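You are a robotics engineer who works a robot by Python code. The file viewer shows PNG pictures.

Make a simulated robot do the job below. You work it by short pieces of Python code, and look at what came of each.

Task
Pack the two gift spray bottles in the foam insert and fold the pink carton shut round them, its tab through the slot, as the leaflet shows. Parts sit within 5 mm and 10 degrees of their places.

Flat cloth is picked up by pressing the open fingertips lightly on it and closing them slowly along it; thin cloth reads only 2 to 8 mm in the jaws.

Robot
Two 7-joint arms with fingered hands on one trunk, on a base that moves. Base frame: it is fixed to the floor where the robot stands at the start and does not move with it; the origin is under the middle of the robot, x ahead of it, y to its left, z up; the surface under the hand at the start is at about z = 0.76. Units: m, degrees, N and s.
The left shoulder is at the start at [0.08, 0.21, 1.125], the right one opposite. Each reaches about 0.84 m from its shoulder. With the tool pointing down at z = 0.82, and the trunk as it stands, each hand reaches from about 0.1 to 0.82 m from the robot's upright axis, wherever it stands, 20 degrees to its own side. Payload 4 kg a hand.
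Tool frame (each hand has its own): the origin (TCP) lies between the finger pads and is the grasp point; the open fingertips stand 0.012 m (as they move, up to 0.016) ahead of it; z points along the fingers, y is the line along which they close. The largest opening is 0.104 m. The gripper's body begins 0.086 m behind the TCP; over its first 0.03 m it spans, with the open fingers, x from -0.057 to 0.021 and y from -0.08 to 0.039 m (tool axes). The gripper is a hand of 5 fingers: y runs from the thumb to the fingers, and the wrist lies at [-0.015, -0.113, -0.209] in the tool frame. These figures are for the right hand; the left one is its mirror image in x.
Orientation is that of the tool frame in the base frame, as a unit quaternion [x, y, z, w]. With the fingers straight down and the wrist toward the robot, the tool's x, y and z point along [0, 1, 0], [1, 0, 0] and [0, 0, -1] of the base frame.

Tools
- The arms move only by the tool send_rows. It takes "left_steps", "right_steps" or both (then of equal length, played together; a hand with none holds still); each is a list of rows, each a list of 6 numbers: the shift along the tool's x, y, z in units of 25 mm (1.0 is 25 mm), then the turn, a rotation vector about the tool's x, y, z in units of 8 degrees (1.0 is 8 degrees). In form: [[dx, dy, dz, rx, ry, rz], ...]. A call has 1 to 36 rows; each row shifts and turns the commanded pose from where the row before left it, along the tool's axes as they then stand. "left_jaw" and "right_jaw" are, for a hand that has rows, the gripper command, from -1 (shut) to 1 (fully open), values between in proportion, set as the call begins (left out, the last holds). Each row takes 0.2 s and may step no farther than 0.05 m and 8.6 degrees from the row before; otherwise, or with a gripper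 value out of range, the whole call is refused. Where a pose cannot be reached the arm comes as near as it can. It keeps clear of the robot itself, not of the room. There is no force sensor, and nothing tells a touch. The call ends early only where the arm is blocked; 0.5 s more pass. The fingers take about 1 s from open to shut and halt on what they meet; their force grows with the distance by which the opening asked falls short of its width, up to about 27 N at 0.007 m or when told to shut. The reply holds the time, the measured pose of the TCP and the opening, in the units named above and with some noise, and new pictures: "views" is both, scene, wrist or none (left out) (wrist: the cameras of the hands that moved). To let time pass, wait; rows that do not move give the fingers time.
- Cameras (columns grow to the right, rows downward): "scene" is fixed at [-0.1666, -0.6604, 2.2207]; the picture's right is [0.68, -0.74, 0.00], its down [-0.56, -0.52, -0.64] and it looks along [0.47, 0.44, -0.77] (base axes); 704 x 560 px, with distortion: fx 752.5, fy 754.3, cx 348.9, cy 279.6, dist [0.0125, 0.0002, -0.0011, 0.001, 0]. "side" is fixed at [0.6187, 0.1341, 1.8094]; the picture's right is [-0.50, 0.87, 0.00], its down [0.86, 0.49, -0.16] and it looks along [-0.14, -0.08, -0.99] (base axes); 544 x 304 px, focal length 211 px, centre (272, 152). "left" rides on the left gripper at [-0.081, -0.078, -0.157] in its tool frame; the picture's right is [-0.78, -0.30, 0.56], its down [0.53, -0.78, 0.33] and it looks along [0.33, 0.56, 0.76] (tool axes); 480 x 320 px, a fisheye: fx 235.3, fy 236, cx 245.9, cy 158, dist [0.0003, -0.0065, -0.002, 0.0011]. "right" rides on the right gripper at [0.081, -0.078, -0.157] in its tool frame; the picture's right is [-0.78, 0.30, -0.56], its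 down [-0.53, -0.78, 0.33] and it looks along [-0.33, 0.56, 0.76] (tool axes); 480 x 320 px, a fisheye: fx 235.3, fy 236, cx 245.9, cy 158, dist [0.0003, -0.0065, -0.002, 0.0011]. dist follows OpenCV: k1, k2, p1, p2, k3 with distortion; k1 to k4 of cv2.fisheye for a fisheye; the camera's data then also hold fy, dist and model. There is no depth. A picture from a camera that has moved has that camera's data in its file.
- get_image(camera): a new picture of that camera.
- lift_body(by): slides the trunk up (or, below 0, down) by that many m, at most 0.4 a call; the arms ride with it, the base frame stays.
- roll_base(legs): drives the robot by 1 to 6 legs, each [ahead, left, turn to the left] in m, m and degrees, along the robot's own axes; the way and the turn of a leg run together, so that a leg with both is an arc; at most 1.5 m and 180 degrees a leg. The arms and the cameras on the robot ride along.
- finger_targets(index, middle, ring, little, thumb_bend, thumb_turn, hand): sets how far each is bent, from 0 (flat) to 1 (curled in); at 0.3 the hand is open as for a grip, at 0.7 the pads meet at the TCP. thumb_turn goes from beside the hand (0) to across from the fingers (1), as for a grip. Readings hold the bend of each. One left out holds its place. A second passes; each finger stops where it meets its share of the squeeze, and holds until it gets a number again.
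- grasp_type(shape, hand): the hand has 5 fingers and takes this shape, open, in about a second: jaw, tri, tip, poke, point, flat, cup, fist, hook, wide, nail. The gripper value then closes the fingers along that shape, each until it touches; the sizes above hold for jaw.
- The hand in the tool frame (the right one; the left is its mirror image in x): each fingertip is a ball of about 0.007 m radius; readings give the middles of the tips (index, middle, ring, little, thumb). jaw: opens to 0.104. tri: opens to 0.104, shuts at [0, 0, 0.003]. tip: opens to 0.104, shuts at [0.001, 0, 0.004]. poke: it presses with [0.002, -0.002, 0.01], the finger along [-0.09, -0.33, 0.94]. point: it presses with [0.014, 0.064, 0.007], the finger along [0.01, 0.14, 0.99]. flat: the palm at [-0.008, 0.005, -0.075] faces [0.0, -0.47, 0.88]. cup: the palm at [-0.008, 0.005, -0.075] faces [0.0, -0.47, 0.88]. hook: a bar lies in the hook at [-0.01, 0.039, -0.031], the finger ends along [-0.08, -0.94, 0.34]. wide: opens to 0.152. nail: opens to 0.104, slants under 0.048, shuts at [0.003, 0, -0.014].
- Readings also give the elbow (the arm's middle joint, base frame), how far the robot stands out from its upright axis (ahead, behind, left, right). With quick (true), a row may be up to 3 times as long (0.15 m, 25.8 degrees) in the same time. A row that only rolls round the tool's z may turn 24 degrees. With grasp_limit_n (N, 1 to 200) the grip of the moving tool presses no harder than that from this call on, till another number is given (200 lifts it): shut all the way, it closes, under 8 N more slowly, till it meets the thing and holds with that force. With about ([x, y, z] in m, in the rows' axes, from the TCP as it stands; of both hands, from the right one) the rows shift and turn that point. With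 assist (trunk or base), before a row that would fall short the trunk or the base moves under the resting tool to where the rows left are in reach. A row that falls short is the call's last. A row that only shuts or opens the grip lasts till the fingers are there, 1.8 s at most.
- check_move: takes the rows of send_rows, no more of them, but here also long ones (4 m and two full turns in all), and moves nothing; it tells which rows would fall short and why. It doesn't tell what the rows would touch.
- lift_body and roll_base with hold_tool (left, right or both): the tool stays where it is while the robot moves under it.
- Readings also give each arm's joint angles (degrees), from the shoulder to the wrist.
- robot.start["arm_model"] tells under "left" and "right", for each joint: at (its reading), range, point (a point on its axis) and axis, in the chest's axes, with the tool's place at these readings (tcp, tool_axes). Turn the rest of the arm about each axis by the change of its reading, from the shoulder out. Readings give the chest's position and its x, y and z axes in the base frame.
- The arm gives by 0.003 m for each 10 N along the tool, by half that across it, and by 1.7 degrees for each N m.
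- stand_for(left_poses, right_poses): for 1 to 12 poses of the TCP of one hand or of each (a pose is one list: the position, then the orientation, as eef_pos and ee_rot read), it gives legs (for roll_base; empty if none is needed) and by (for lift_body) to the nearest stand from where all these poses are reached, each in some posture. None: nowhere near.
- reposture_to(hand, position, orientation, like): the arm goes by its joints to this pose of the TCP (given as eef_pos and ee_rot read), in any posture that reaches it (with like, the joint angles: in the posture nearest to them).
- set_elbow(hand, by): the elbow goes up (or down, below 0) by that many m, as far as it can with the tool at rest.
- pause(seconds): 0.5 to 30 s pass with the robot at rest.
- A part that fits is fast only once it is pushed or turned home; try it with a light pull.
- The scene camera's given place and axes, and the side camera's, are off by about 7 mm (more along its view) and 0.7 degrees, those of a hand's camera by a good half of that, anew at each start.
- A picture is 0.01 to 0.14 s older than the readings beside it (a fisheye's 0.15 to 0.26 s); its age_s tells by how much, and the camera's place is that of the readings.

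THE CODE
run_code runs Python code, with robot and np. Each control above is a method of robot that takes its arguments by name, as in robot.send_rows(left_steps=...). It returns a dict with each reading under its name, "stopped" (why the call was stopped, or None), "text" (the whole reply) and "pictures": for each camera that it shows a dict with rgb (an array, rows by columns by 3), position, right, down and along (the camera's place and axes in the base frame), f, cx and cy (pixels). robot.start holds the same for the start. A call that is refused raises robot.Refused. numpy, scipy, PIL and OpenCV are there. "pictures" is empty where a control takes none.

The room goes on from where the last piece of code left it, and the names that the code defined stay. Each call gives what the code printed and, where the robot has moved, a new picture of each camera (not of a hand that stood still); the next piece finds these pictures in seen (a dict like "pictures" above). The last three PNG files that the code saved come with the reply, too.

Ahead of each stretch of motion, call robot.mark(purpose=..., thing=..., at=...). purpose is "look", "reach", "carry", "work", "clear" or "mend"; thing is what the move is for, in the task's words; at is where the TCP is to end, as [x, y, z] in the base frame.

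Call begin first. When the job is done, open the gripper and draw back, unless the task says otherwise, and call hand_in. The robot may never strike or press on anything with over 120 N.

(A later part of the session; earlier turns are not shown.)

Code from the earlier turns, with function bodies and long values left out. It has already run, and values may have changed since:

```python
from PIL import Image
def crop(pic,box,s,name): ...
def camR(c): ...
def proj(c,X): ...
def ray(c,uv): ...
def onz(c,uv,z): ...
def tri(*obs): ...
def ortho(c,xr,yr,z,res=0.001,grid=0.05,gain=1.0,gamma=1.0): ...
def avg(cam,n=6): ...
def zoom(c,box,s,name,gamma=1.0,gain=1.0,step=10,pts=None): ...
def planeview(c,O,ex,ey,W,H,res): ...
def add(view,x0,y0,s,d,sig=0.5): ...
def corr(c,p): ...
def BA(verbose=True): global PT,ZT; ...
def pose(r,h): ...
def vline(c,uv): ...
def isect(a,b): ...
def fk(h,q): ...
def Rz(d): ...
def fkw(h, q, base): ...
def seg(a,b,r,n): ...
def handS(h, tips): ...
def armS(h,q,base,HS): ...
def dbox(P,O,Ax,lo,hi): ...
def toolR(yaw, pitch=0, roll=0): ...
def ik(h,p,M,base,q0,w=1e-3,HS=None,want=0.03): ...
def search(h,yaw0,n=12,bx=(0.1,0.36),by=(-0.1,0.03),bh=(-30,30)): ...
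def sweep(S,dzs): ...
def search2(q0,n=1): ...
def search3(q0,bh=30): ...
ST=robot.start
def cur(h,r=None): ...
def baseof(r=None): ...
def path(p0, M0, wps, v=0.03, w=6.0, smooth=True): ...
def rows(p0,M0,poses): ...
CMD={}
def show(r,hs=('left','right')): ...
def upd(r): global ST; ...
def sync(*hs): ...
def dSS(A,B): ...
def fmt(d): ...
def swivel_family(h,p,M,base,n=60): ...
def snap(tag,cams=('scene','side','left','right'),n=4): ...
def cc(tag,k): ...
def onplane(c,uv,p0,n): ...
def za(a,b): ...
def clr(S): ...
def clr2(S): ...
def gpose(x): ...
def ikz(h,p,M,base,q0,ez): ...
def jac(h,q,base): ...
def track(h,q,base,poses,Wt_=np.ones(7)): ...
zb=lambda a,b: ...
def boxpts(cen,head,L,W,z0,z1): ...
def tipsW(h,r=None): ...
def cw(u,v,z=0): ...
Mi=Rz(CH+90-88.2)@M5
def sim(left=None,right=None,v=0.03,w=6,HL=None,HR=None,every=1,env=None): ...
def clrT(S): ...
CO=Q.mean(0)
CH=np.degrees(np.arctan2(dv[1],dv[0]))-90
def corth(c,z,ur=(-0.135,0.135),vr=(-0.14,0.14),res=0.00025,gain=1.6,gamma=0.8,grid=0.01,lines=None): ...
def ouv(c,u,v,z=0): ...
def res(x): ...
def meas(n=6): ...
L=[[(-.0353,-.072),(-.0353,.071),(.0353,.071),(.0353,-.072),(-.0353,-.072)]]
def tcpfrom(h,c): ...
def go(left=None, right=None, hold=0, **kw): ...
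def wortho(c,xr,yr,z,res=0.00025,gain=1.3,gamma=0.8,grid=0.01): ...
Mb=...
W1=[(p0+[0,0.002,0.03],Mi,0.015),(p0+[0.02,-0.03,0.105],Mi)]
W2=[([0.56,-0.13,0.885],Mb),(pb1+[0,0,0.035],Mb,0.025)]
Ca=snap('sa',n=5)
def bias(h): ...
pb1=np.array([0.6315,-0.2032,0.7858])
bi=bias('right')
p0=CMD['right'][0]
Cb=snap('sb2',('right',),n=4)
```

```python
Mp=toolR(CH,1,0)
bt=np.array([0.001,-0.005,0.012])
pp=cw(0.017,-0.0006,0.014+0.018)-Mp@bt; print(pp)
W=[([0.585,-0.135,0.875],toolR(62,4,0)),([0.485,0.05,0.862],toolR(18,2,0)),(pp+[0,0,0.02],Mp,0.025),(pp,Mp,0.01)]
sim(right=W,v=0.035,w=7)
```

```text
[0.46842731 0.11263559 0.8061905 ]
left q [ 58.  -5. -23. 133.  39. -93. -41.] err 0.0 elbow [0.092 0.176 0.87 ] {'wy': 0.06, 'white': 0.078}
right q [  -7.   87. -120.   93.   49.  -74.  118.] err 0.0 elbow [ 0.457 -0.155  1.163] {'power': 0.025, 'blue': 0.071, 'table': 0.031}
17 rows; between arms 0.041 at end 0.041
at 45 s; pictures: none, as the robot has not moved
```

```python
go(right=W,v=0.035,w=7,hold=1)
print(ST['right_fingertips'],tipsW('right').round(4))
Cc=snap('sc',n=5)
def cl(P): return (np.asarray(P)-[CO[0],CO[1],ZT])@Rz(CH)*1000
p,M=cur('right'); print('bottle centre est',cl(p+M@bt).round(1),'tips',cl(tipsW('right')).round(1))
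zb_=cl(p+M@bt)[2]/1000
PK=[[(a,-0.065),(a,0.0637),(b_,0.0637),(b_,-0.065),(a,-0.065)] for a,b_ in [(-0.026,-0.0045),(0.0063,0.028)]]
i1=corth(Cc['right'],zb_,ur=(-0.045,0.055),vr=(-0.09,0.09),res=0.00015,lines=PK,gamma=0.7); i2=corth(Cc['right'],0.0135,ur=(-0.045,0.055),vr=(-0.09,0.09),res=0.00015,lines=PK,gamma=0.6)
Image.fromarray(np.vstack([np.array(i1),np.array(i2)])).save('a.png')
i1=corth(Cc['left'],zb_,ur=(-0.045,0.055),vr=(-0.09,0.09),res=0.00015,lines=PK,gamma=0.7); i2=corth(Cc['side'],zb_,ur=(-0.045,0.055),vr=(-0.09,0.09),res=0.00015,lines=PK,gamma=0.7)
Image.fromarray(np.vstack([np.array(i1),np.array(i2)])).save('b.png')
```

```text
right 18 rows; err mm [-0.4  0.3  1.3] deg [ 0.2 -0.2  0.1]
t 51.0 stopped None base [ 6.300e-02 -2.000e-03  5.641e+00  1.167e+00]
right [0.468, 0.1129, 0.8075] [0.678, 0.735, -0.004, -0.006] gap 0.0123 q [-5.3, 33.1, -62.7, 94.1, -4.3, -95.9, 67.7] elbow [0.3212, -0.1922, 0.9089]
[[0.0088, 0.0086, 0.0042], [-0.0099, 0.0099, 0.0038], [-0.0249, -0.0042, -0.0662], [-0.0367, -0.0065, -0.0697], [-0.0015, -0.0196, 0.003]] [[0.4758 0.1224 0.8032]
 [0.4786 0.1038 0.8035]
 [0.4668 0.0876 0.8737]
 [0.4655 0.0756 0.8772]
 [0.4485 0.1098 0.8048]]
bottle centre est [16.6 -0.3 33.3] tips [[ 30.3   7.5  40.9]
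 [ 31.7 -11.2  41.2]
 [ 18.6 -26.4 111.4]
 [ 16.4 -38.3 114.9]
 [  2.2  -2.8  42.5]]
at 51 s; pictures: scene, right, side, a.png, b.png
```

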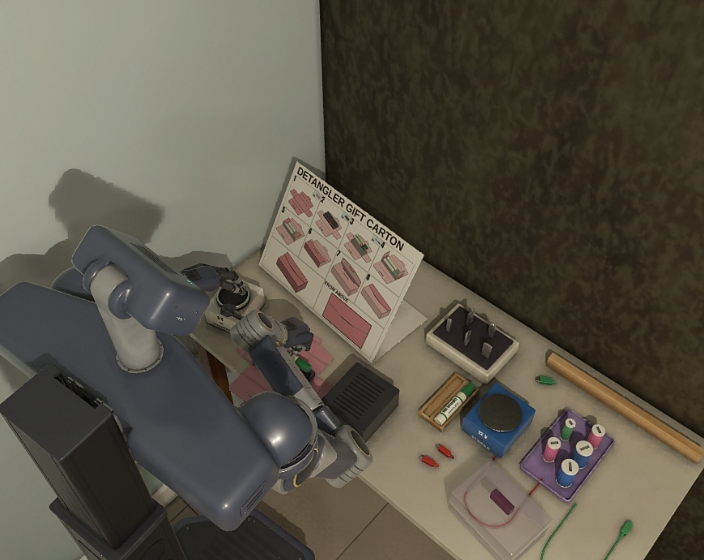

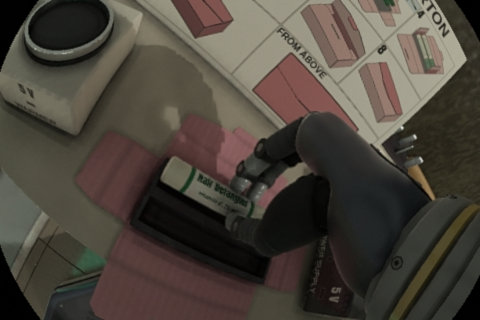

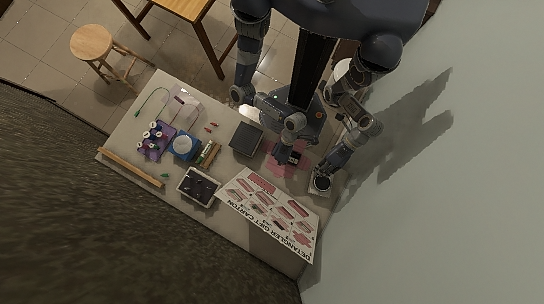

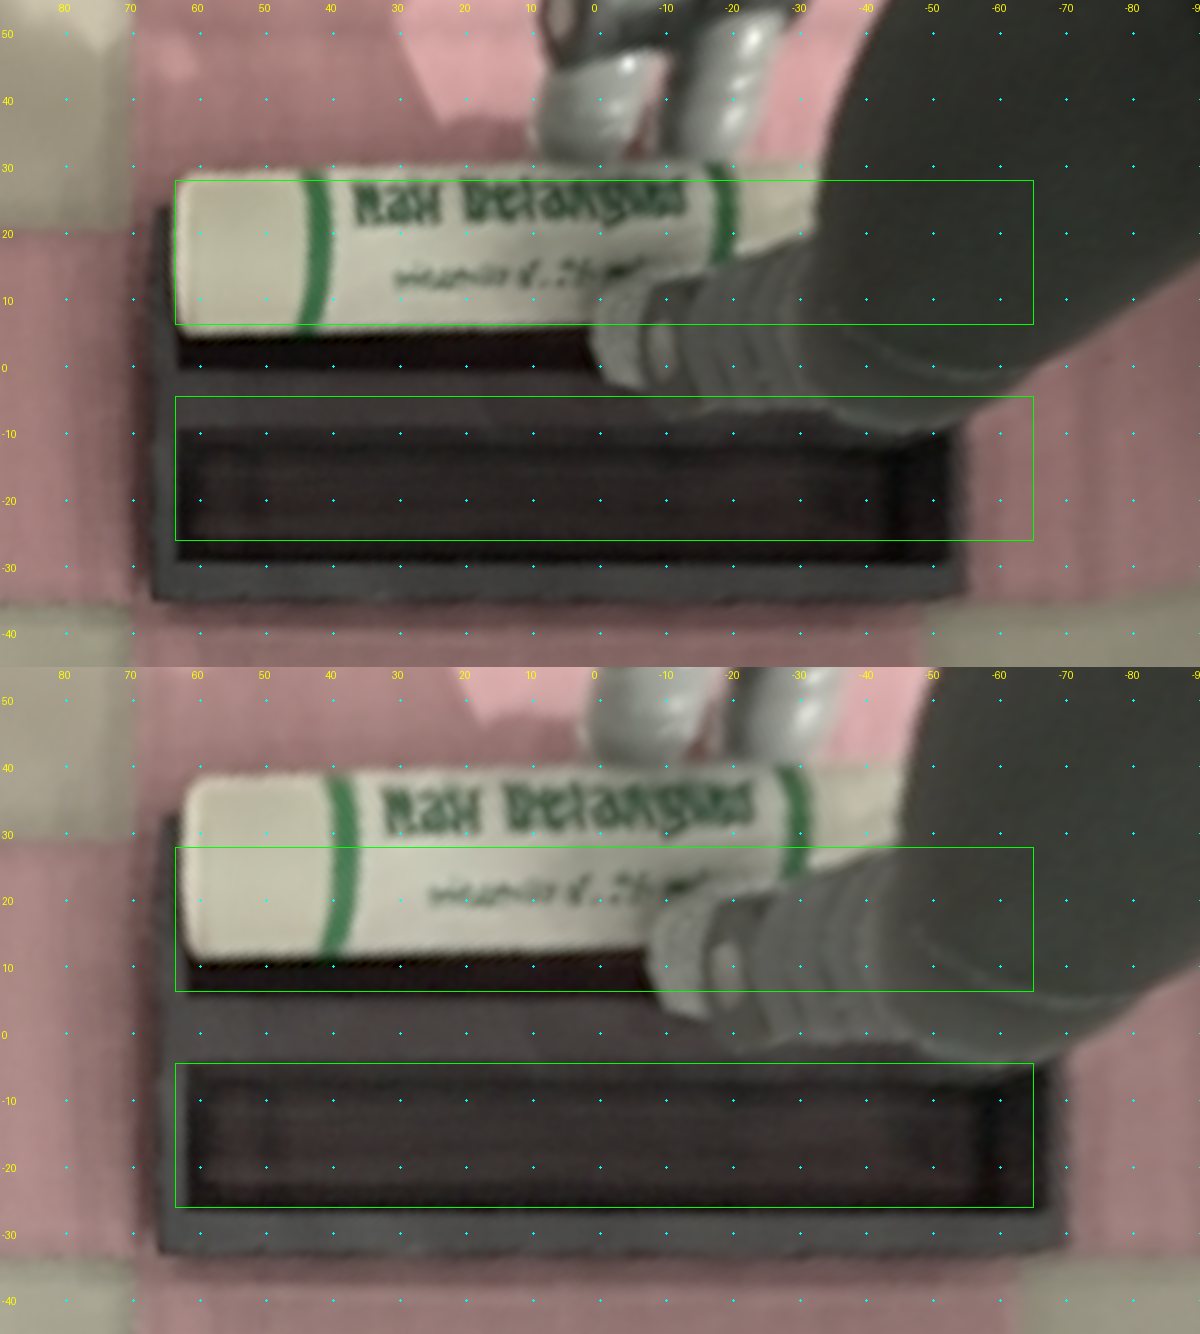

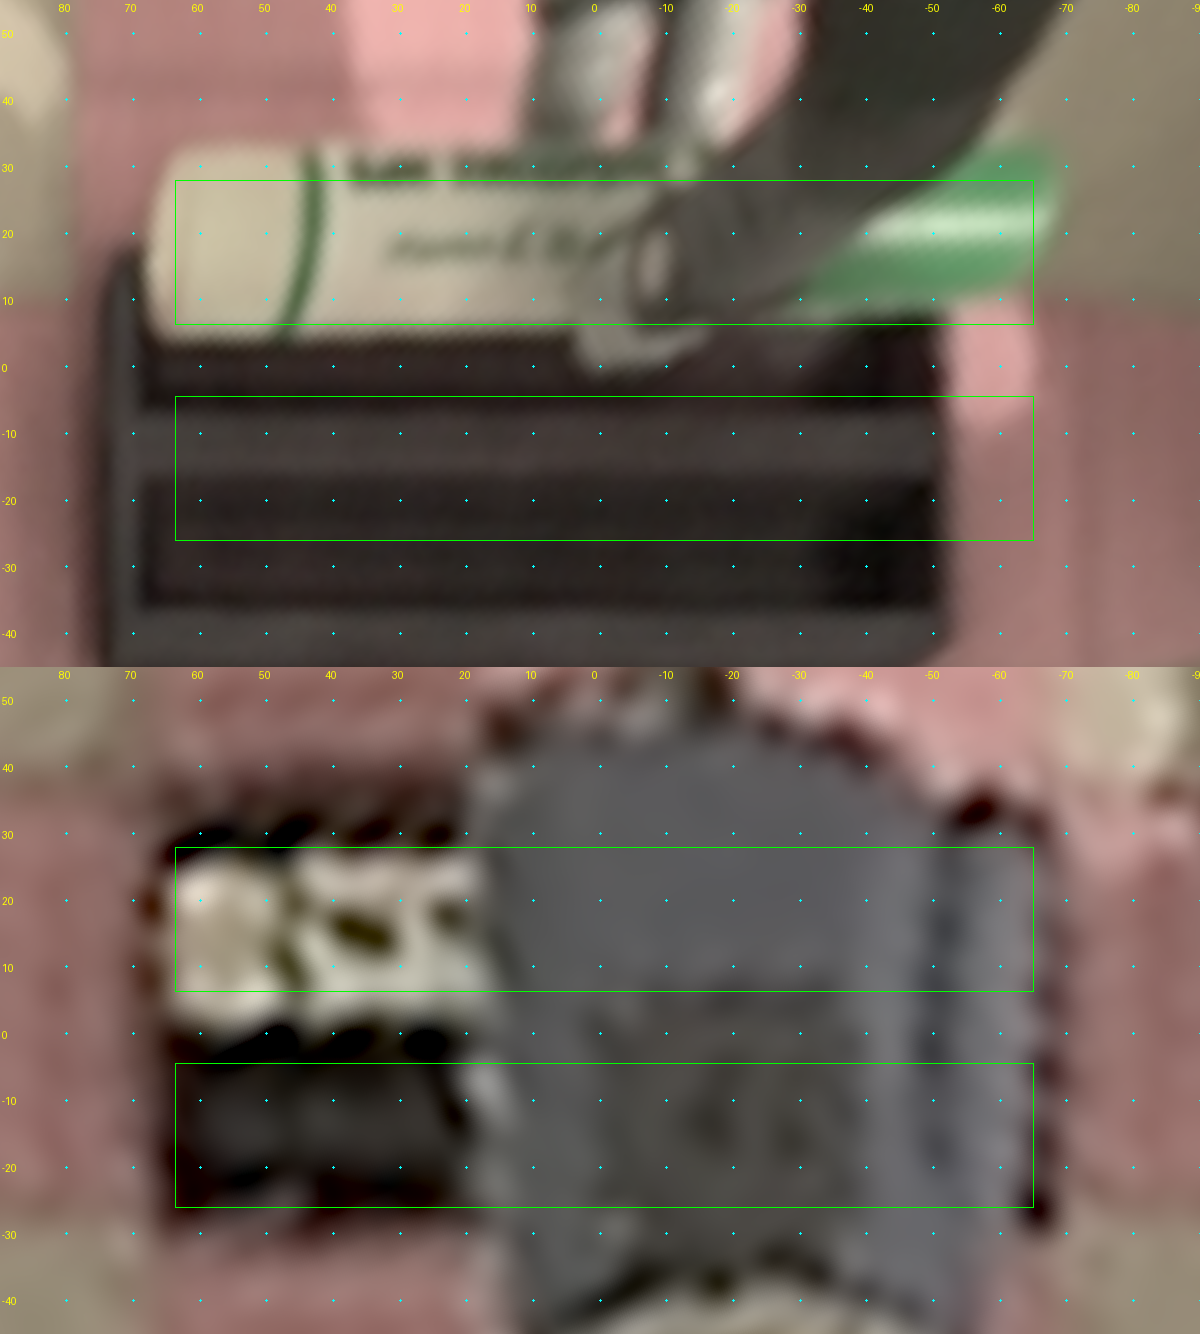

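```python
pc=CMD['right'][0]+Mp@bt; Mp2=Rz(-1.4)@Mp
t1=pc+Rz(CH)@[-0.0015,-0.0027,-0.007]-Mp2@bt; t2=t1+[0,0,-0.0115]
go(right=[(t1,Mp2,0.005),(t2,Mp2,0.004)],hold=1)
print(ST['right_fingertips'],cl(tipsW('right')).round(1))
Cc=snap('sd',('left','right'),n=4)
i1=corth(Cc['right'],0.0145,ur=(-0.045,0.055),vr=(-0.09,0.09),res=0.00015,lines=PK,gamma=0.7); i2=corth(Cc['left'],0.0145,ur=(-0.045,0.055),vr=(-0.09,0.09),res=0.00015,lines=PK,gamma=0.7)
Image.fromarray(np.vstack([np.array(i1),np.array(i2)])).save('a.png')
```

```text
right 6 rows; err mm [ 1.  -0.9  2.1] deg [ 0.3 -0.1  0.2]
t 52.4 stopped None base [ 6.300e-02 -2.000e-03  5.641e+00  1.167e+00]
right [0.4681, 0.1088, 0.7898] [0.686, 0.727, -0.004, -0.007] gap 0.0119 q [-4.6, 30.8, -63.5, 92.4, -6.4, -93.5, 69.2] elbow [0.3087, -0.1924, 0.9029]
[[0.0088, 0.0086, 0.0042], [-0.0081, 0.0095, 0.0041], [-0.0249, -0.0042, -0.0662], [-0.0367, -0.0065, -0.0697], [-0.0003, -0.0198, 0.0028]] [[ 30.3   3.2  23.2]
 [ 30.9 -13.7  23.2]
 [ 17.9 -30.5  93.7]
 [ 15.4 -42.3  97.1]
 [  1.7  -5.3  25. ]]
at 52 s; pictures: scene, right, side, a.png
```

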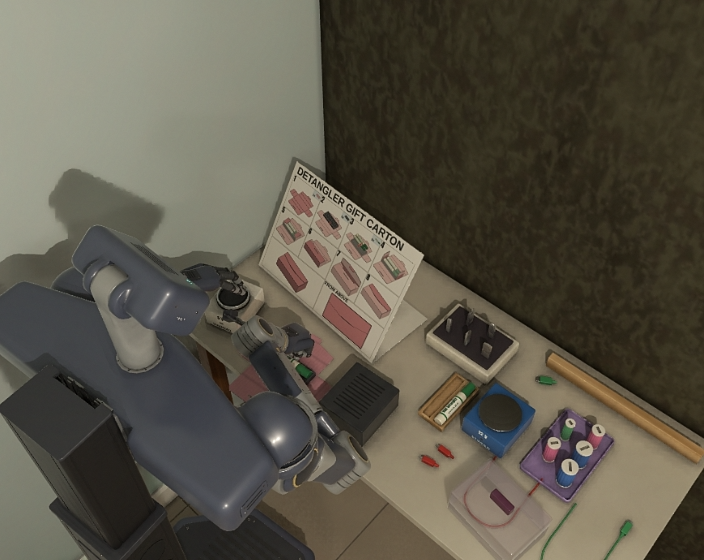

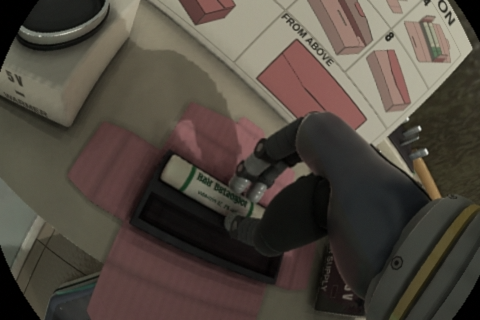

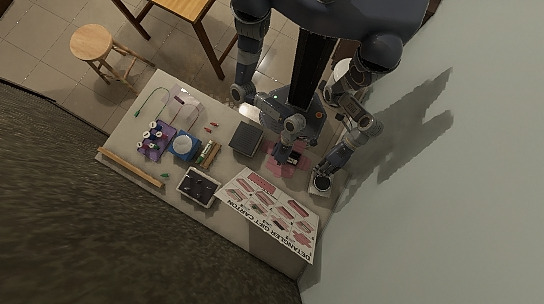

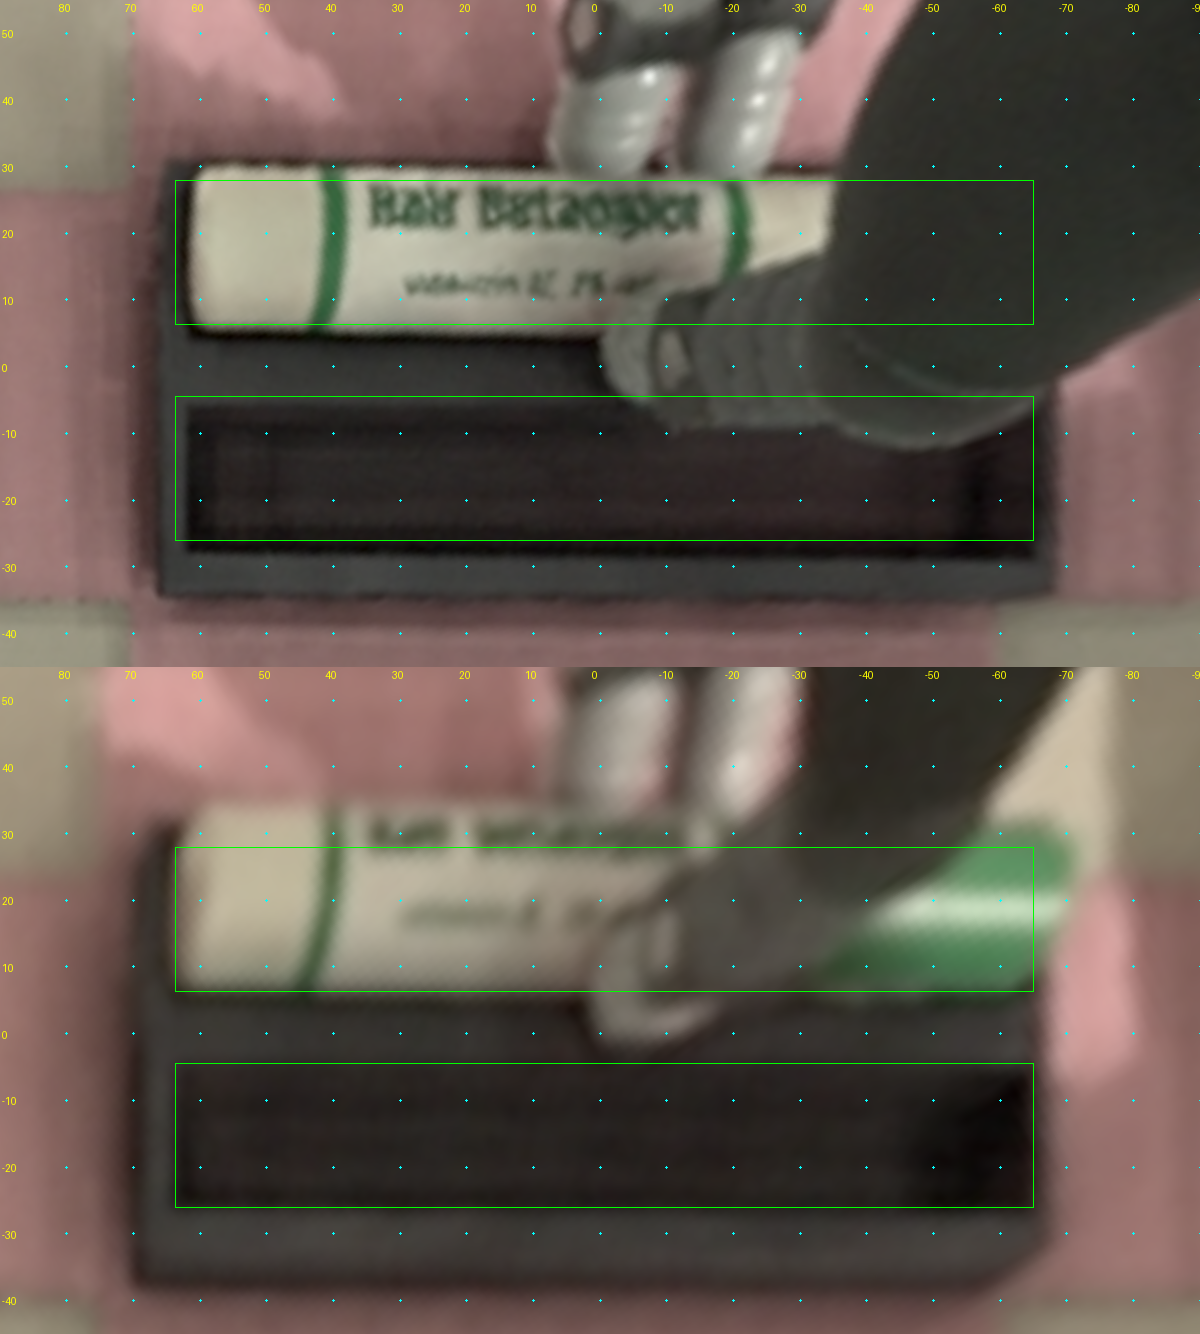

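```python
cR,cL=Cc['right'],Cc['left']
X,e=tri((cR,ouv(cR,3.5,-10.5,0.0145)),(cL,ouv(cL,14,-8,0.0145))); p,M=cur('right'); print('IP joint side',(M.T@(X-p)).round(4),e)
HSr=handS('right',np.array(ST['right_fingertips'])); Wd=HSr[:,:3]@M.T+p
zoom(cL,(280,0,480,200),6,'a.png',gain=2,gamma=0.6,pts=proj(cL,Wd))
zoom(Cc['right'],(200,100,400,300),5,'b.png',gain=2,gamma=0.6)
```

```text
IP joint side [ 0.0112 -0.0288 -0.0174] [0.0013, 0.0013]
at 52 s; pictures: a.png, b.png
```

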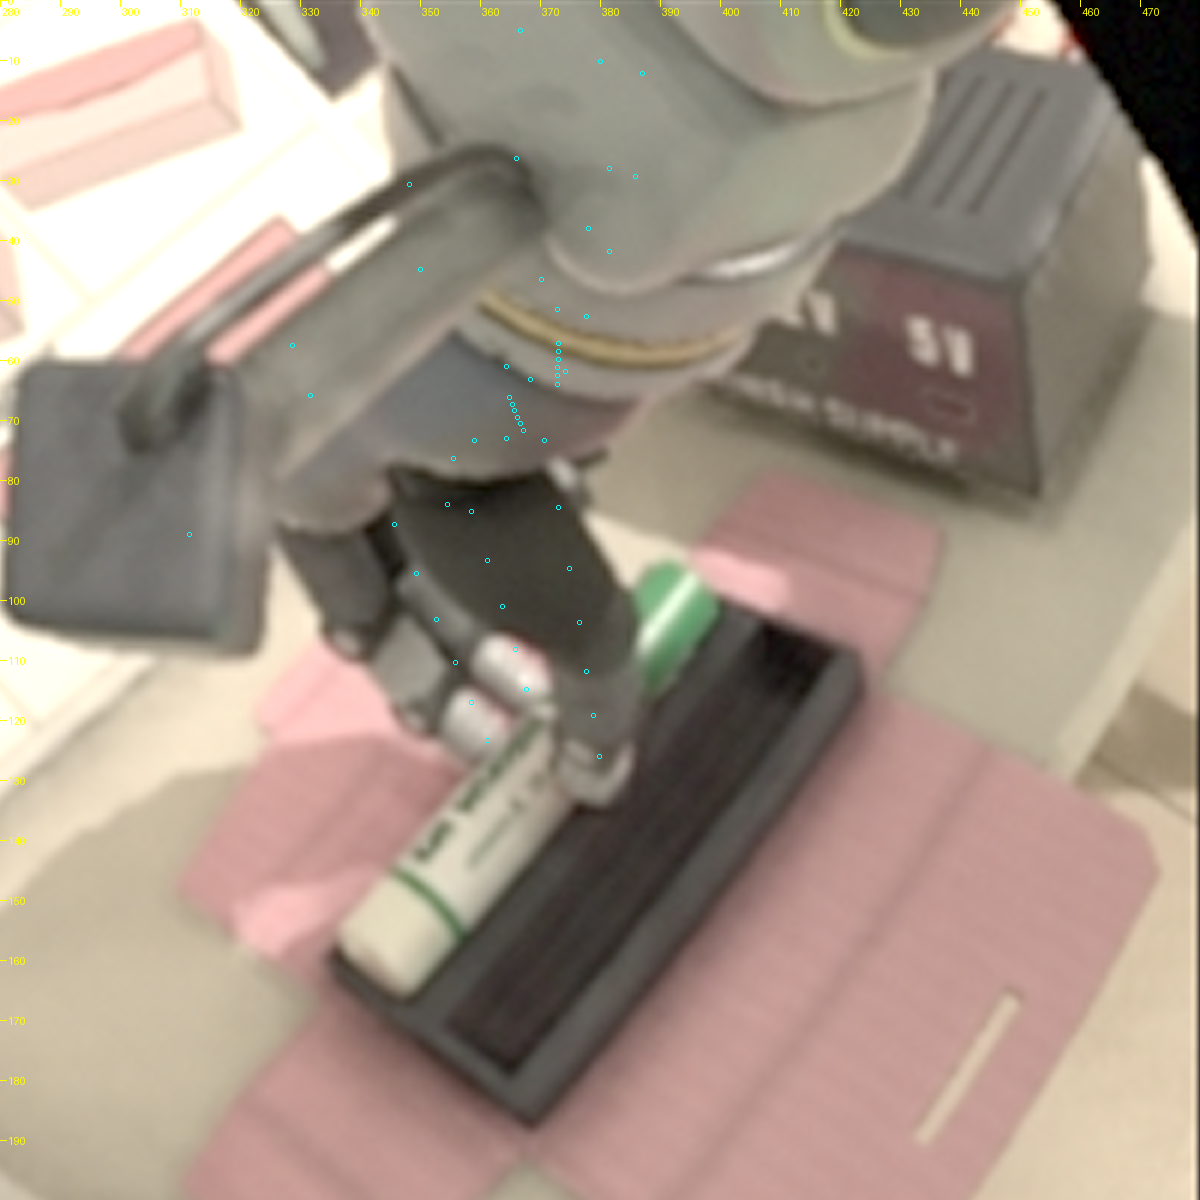

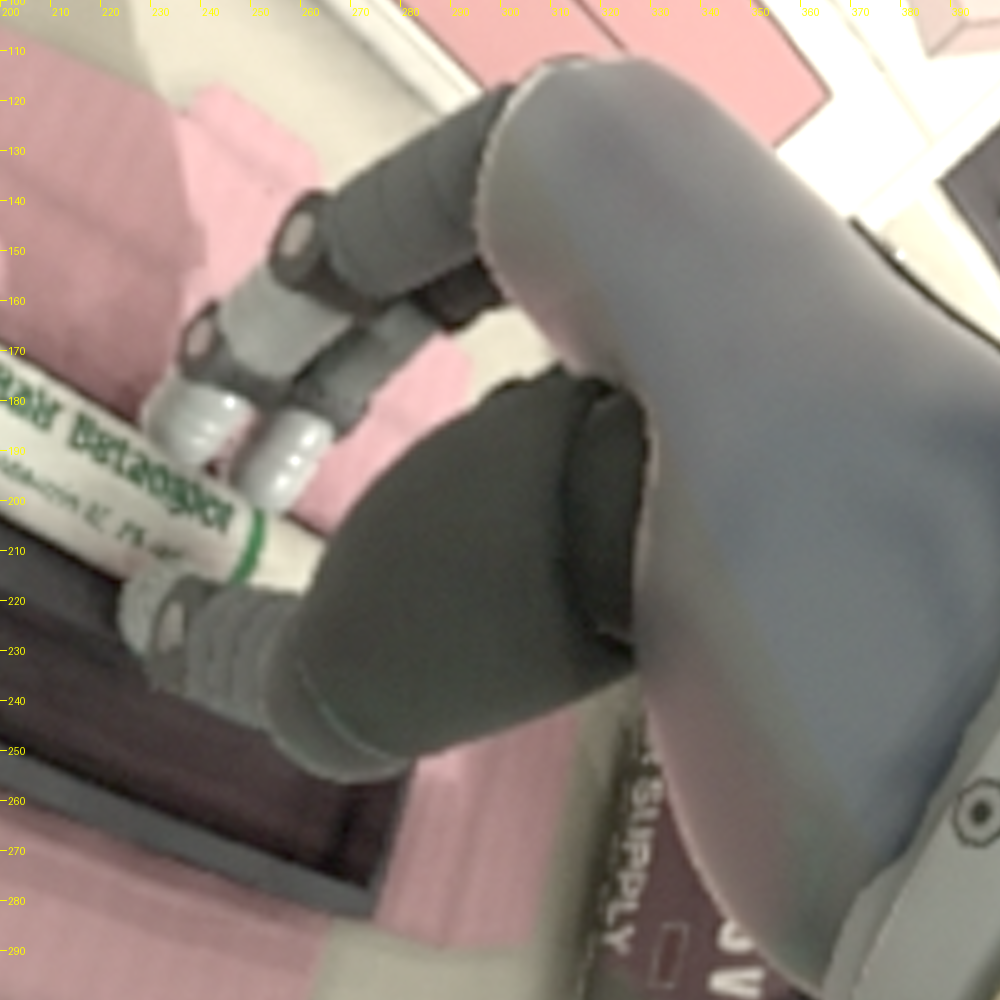

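```python
robot.mark(purpose='clear',thing='first spray bottle',at=(CMD['right'][0]+[0,0,0.04]).round(4).tolist())
upd(robot.send_rows(right_steps=[[0]*6],right_jaw=2*0.027/0.104-1))
Mb2=toolR(90,3,0); pb2=np.array([0.6315,-0.2396,0.7870])
p0=CMD['right'][0]
W=[(p0+[0,0,0.03],Mp2,0.015),([0.49,0.04,0.865],toolR(20,2,0)),([0.58,-0.14,0.875],toolR(65,3,0)),(pb2+[0,0.002,0.03],Mb2,0.025)]
robot.mark(purpose='reach',thing='second spray bottle',at=pb2.round(4).tolist())
go(right=W,v=0.035,w=7,hold=2)
print(ST['right_fingertips'],tipsW('right').round(4))
Ca=snap('se',n=5)
wortho(Ca['right'],(0.54,0.73),(-0.31,-0.16),0.776).save('a.png')
corth(Ca['left'],0.0145,ur=(-0.075,0.075),vr=(-0.11,0.11),res=0.0002,lines=PK,gamma=0.6).save('b.png')
```

```text
right 19 rows; err mm [-0.7 -0.8  0.9] deg [ 0.1  0.2 -0.2]
t 58.4 stopped None base [ 6.300e-02 -2.000e-03  5.641e+00  1.167e+00]
right [0.6308, -0.2384, 0.8179] [0.002, 1.0, -0.025, -0.002] gap 0.0257 q [42.2, 56.6, -50.2, 52.6, 74.2, -93.4, -85.9] elbow [0.349, -0.3623, 0.992]
[[0.0085, 0.0197, 0.0037], [-0.0073, 0.0208, 0.0036], [-0.0252, -0.0069, -0.0563], [-0.0358, -0.0072, -0.0625], [-0.0001, -0.0227, 0.0031]] [[ 0.6224 -0.2189  0.8133]
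 [ 0.6382 -0.2178  0.8132]
 [ 0.6562 -0.2426  0.8744]
 [ 0.6668 -0.2426  0.8805]
 [ 0.6308 -0.2612  0.8159]]
at 58 s; pictures: scene, right, side, a.png, b.png
```

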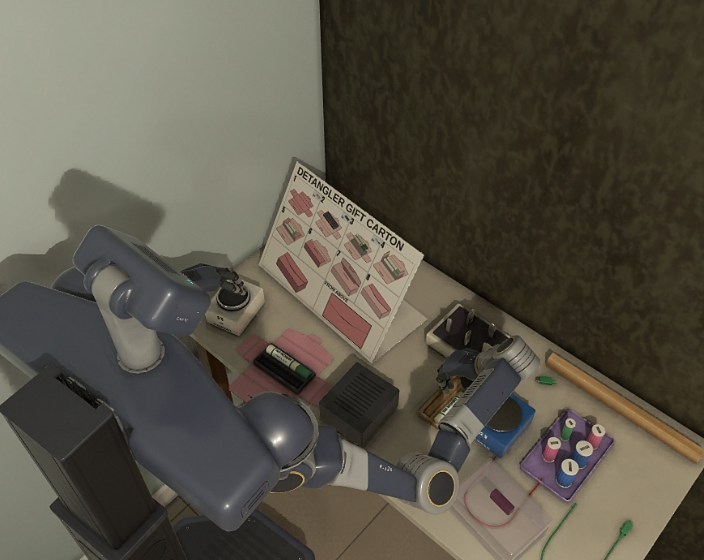

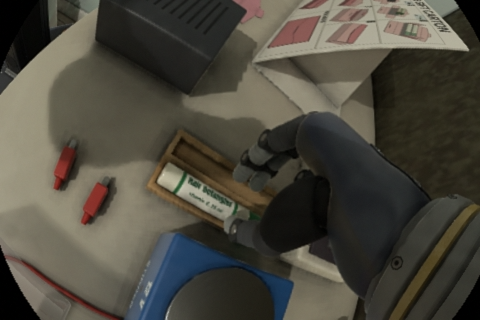

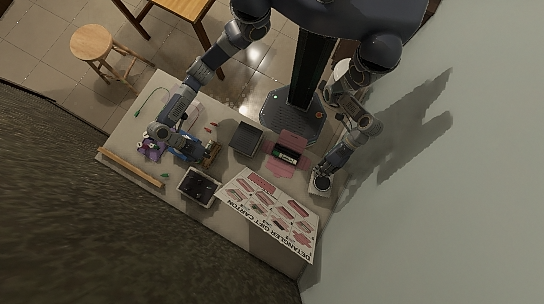

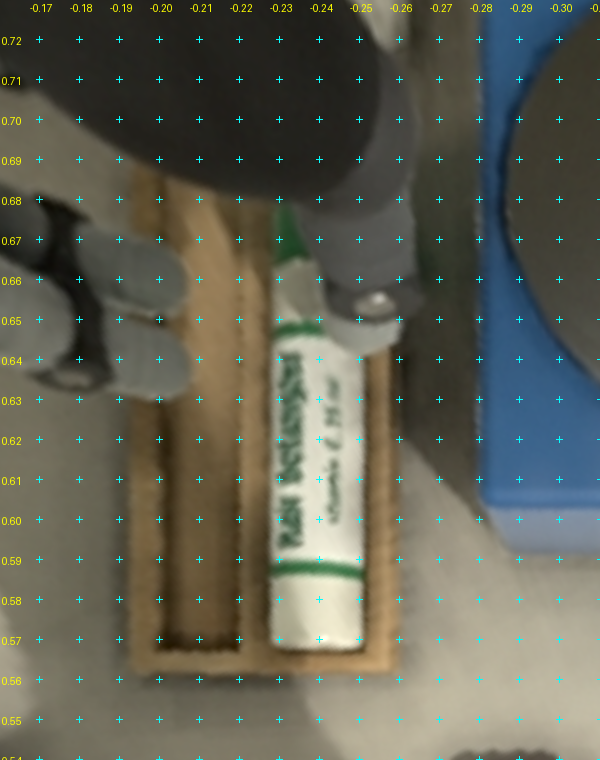

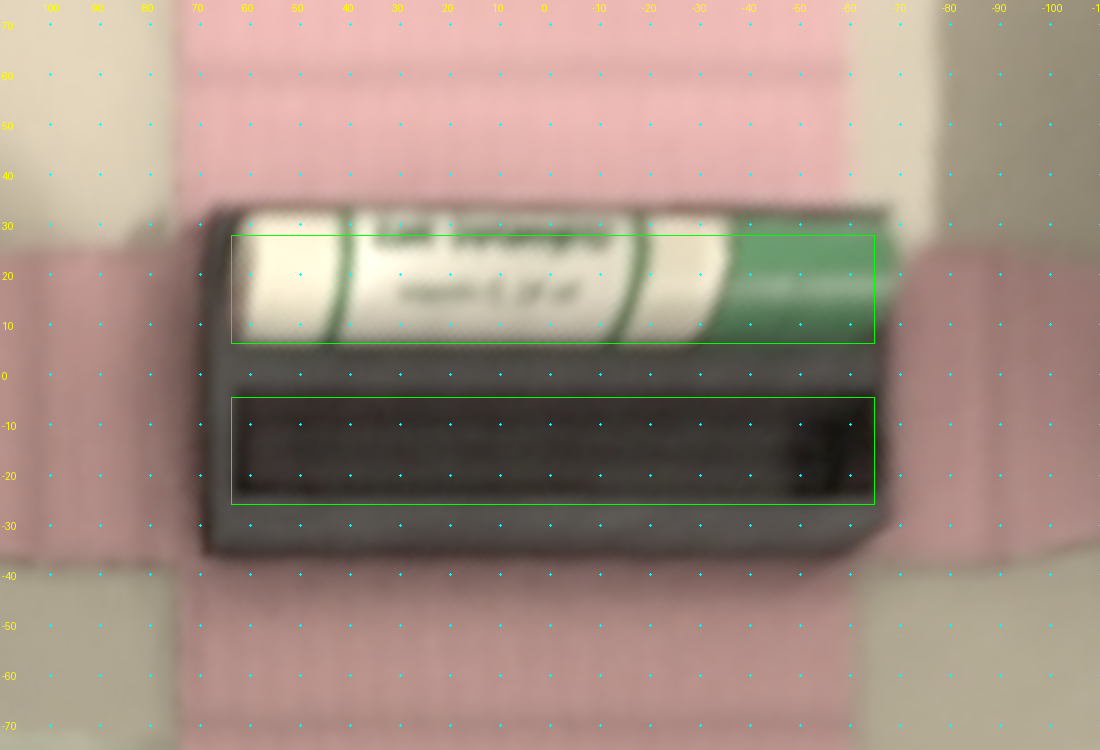

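```python
bi=bias('right'); pb2=np.array([0.6300,-0.2385,0.7862])
go(right=[(pb2-bi+[0,0,0.014],Mb2,0.012),(pb2-bi,Mb2,0.006)],quiet=True)
upd(robot.send_rows(right_steps=[[0]*6],right_jaw=-1,grasp_limit_n=6)); show(ST,['right']); print(tipsW('right').round(4))
robot.mark(purpose='carry',thing='second spray bottle',at=cw(-0.015,0,0.026).round(4).tolist())
p0=CMD['right'][0]
go(right=[(p0+[0,0.0,0.012],Mb2,0.005),(p0+[-0.003,0.006,0.04],Mb2,0.014)])
print(ST['right_fingertips'])
```

```text
right 5 rows; err mm [-0.1 -0.8  1.1] deg [ 0.3  0.1 -0.2]
t 61.0 stopped None base [ 6.300e-02 -2.000e-03  5.635e+00  1.167e+00]
right [0.6296, -0.2389, 0.786] [0.002, 1.0, -0.024, -0.001] gap 0.0161 q [41.6, 54.3, -50.4, 49.7, 72.9, -90.7, -89.2] elbow [0.3431, -0.353, 0.9813]
[[ 0.6211 -0.223   0.7809]
 [ 0.6394 -0.2231  0.7816]
 [ 0.6555 -0.2435  0.8472]
 [ 0.6658 -0.243   0.852 ]
 [ 0.6299 -0.2545  0.7841]]
right 6 rows; err mm [-1.8 -2.   0.3] deg [ 0.   0.1 -0.3]
t 62.6 stopped None base [ 6.300e-02 -2.000e-03  5.641e+00  1.167e+00]
right [0.6259, -0.2337, 0.8256] [0.003, 1.0, -0.026, -0.001] gap 0.0161 q [43.0, 56.3, -50.7, 55.6, 74.6, -94.1, -83.7] elbow [0.3444, -0.3619, 0.9937]
[[0.0076, 0.0155, 0.004], [-0.0097, 0.016, 0.0036], [-0.0251, -0.0041, -0.0656], [-0.0373, -0.0064, -0.0708], [-0.0004, -0.0155, 0.0026]]
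at 63 s; pictures: scene, right, side
```

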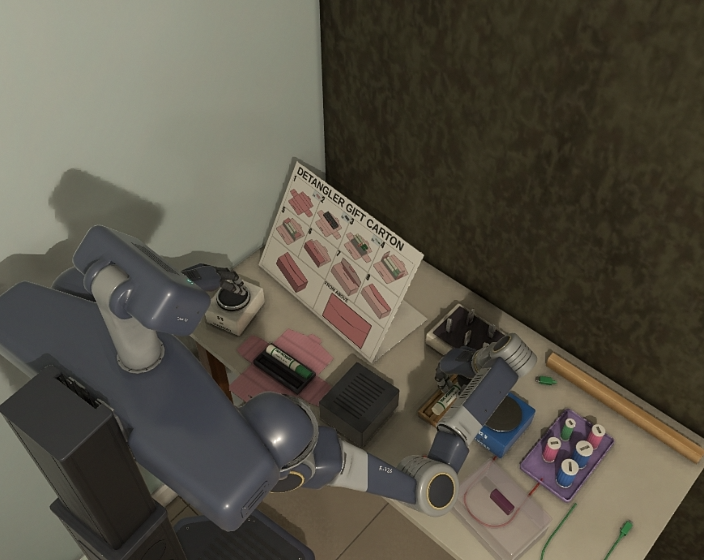

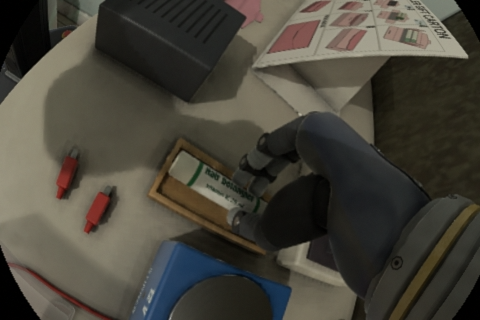

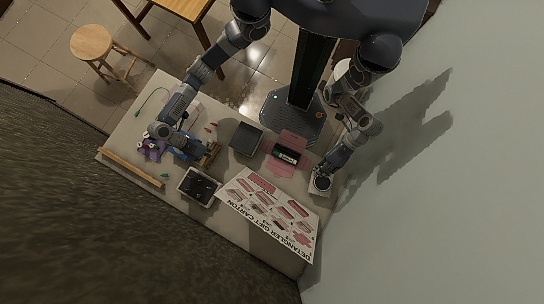

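```python
Mp=toolR(CH,1,0); bt=np.array([0.0005,0.0,0.012])
pp=cw(-0.0158,-0.002,0.014+0.018)-Mp@bt
W=[([0.575,-0.15,0.875],toolR(62,3,0)),([0.465,0.04,0.862],toolR(18,2,0)),(pp+[0,0,0.02],Mp,0.025),(pp,Mp,0.01)]
sim(right=W,v=0.035,w=7)
go(right=W,v=0.035,w=7,hold=1)
Cc=snap('sf',n=5)
p,M=cur('right'); print('bottle centre est',cl(p+M@bt).round(1),'tips',cl(tipsW('right')).round(1))
zb_=cl(p+M@bt)[2]/1000
i1=corth(Cc['right'],zb_,ur=(-0.05,0.05),vr=(-0.09,0.09),res=0.00015,lines=PK,gamma=0.7); i2=corth(Cc['right'],0.0135,ur=(-0.05,0.05),vr=(-0.09,0.09),res=0.00015,lines=PK,gamma=0.6)
Image.fromarray(np.vstack([np.array(i1),np.array(i2)])).save('a.png')
i1=corth(Cc['left'],zb_,ur=(-0.05,0.05),vr=(-0.09,0.09),res=0.00015,lines=PK,gamma=0.7); i1.save('b.png')
```

```text
left q [ 57.  -5. -22. 133.  39. -93. -41.] err 0.0 elbow [0.092 0.177 0.87 ] {'wy': 0.06, 'white': 0.078}
right q [ -6.  30. -66.  98.  -7. -99.  71.] err 0.0 elbow [ 0.304 -0.193  0.904] {'power': 0.025, 'blue': 0.053, 'table': 0.032}
17 rows; between arms 0.052 at end 0.052
right 18 rows; err mm [ 1.5 -2.3  0.9] deg [ 0.1 -0.1  0. ]
t 67.1 stopped None base [ 6.300e-02 -2.000e-03  5.641e+00  1.167e+00]
right [0.4323, 0.1065, 0.8072] [0.679, 0.735, -0.005, -0.006] gap 0.015 q [-5.7, 28.9, -65.2, 99.0, -8.3, -99.5, 69.7] elbow [0.3019, -0.1936, 0.8984]
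bottle centre est [-14.5  -4.4  32.9] tips [[ -0.2   2.9  40.9]
 [  0.7 -13.8  40.4]
 [-17.4 -30.1 110.5]
 [-19.6 -42.3 115.7]
 [-29.3  -6.1  42.5]]
at 67 s; pictures: scene, right, side, a.png, b.png
```

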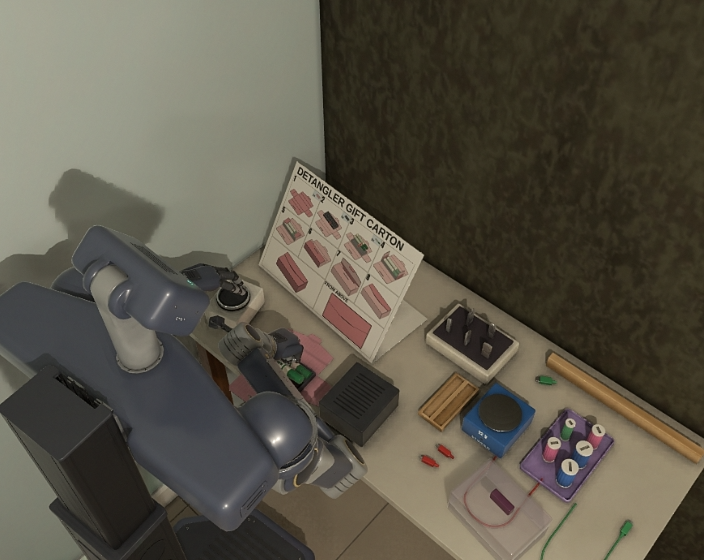

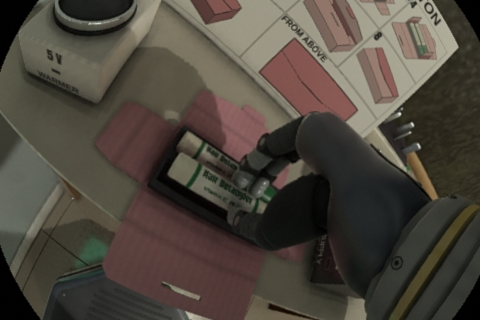

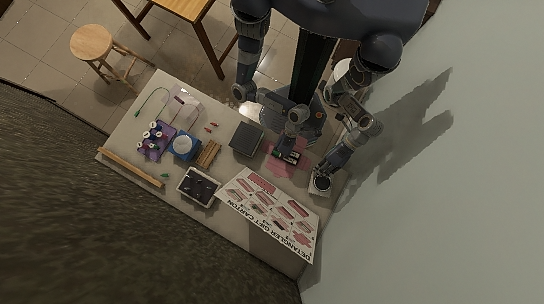

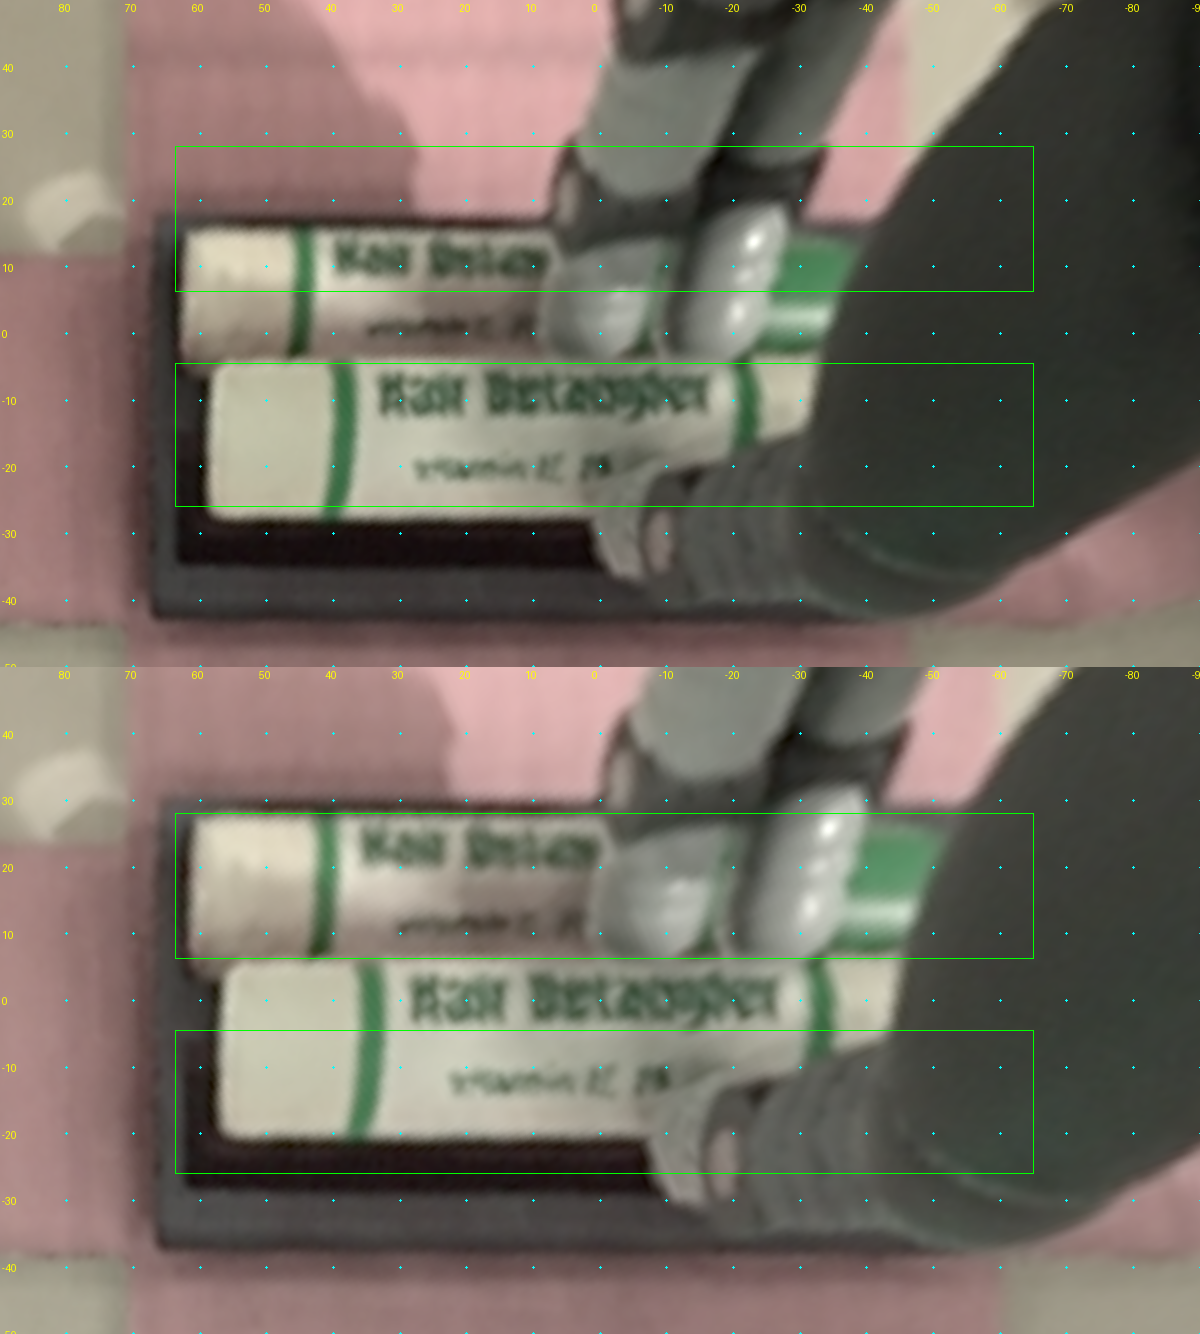

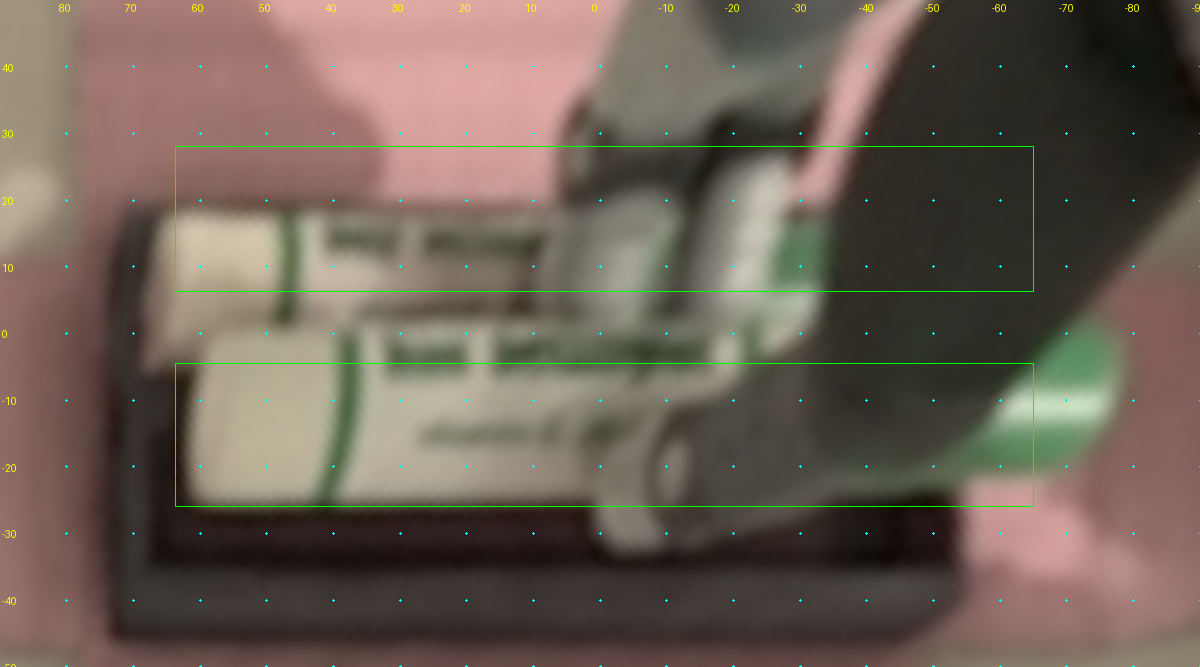

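```python
pc=CMD['right'][0]+Mp@bt; Mp2=Rz(-0.6)@Mp
t1=pc+Rz(CH)@[-0.0013,0.0024,-0.007]-Mp2@bt; t2=t1+[0,0,-0.0108]
go(right=[(t1,Mp2,0.005),(t2,Mp2,0.004)],hold=1)
print(cl(tipsW('right')).round(1))
Cc=snap('sg',('left','right'),n=4)
i1=corth(Cc['right'],0.0145,ur=(-0.05,0.05),vr=(-0.09,0.09),res=0.00015,lines=PK,gamma=0.7); i2=corth(Cc['left'],0.0145,ur=(-0.05,0.05),vr=(-0.09,0.09),res=0.00015,lines=PK,gamma=0.7)
Image.fromarray(np.vstack([np.array(i1),np.array(i2)])).save('a.png')
```

```text
right 6 rows; err mm [-0.6  0.4  0.2] deg [ 0.1 -0.1  0.1]
t 68.5 stopped None base [ 6.300e-02 -2.000e-03  5.641e+00  1.168e+00]
right [0.4287, 0.1115, 0.7887] [0.682, 0.731, -0.005, -0.006] gap 0.0144 q [-5.4, 27.9, -67.0, 96.7, -9.1, -97.2, 71.9] elbow [0.2961, -0.1928, 0.8991]
[[ -3.4   8.   22.6]
 [ -3.4  -8.4  23.5]
 [-20.8 -24.8  92. ]
 [-23.1 -37.   97.2]
 [-31.8   0.6  23.7]]
at 69 s; pictures: scene, right, side, a.png
```

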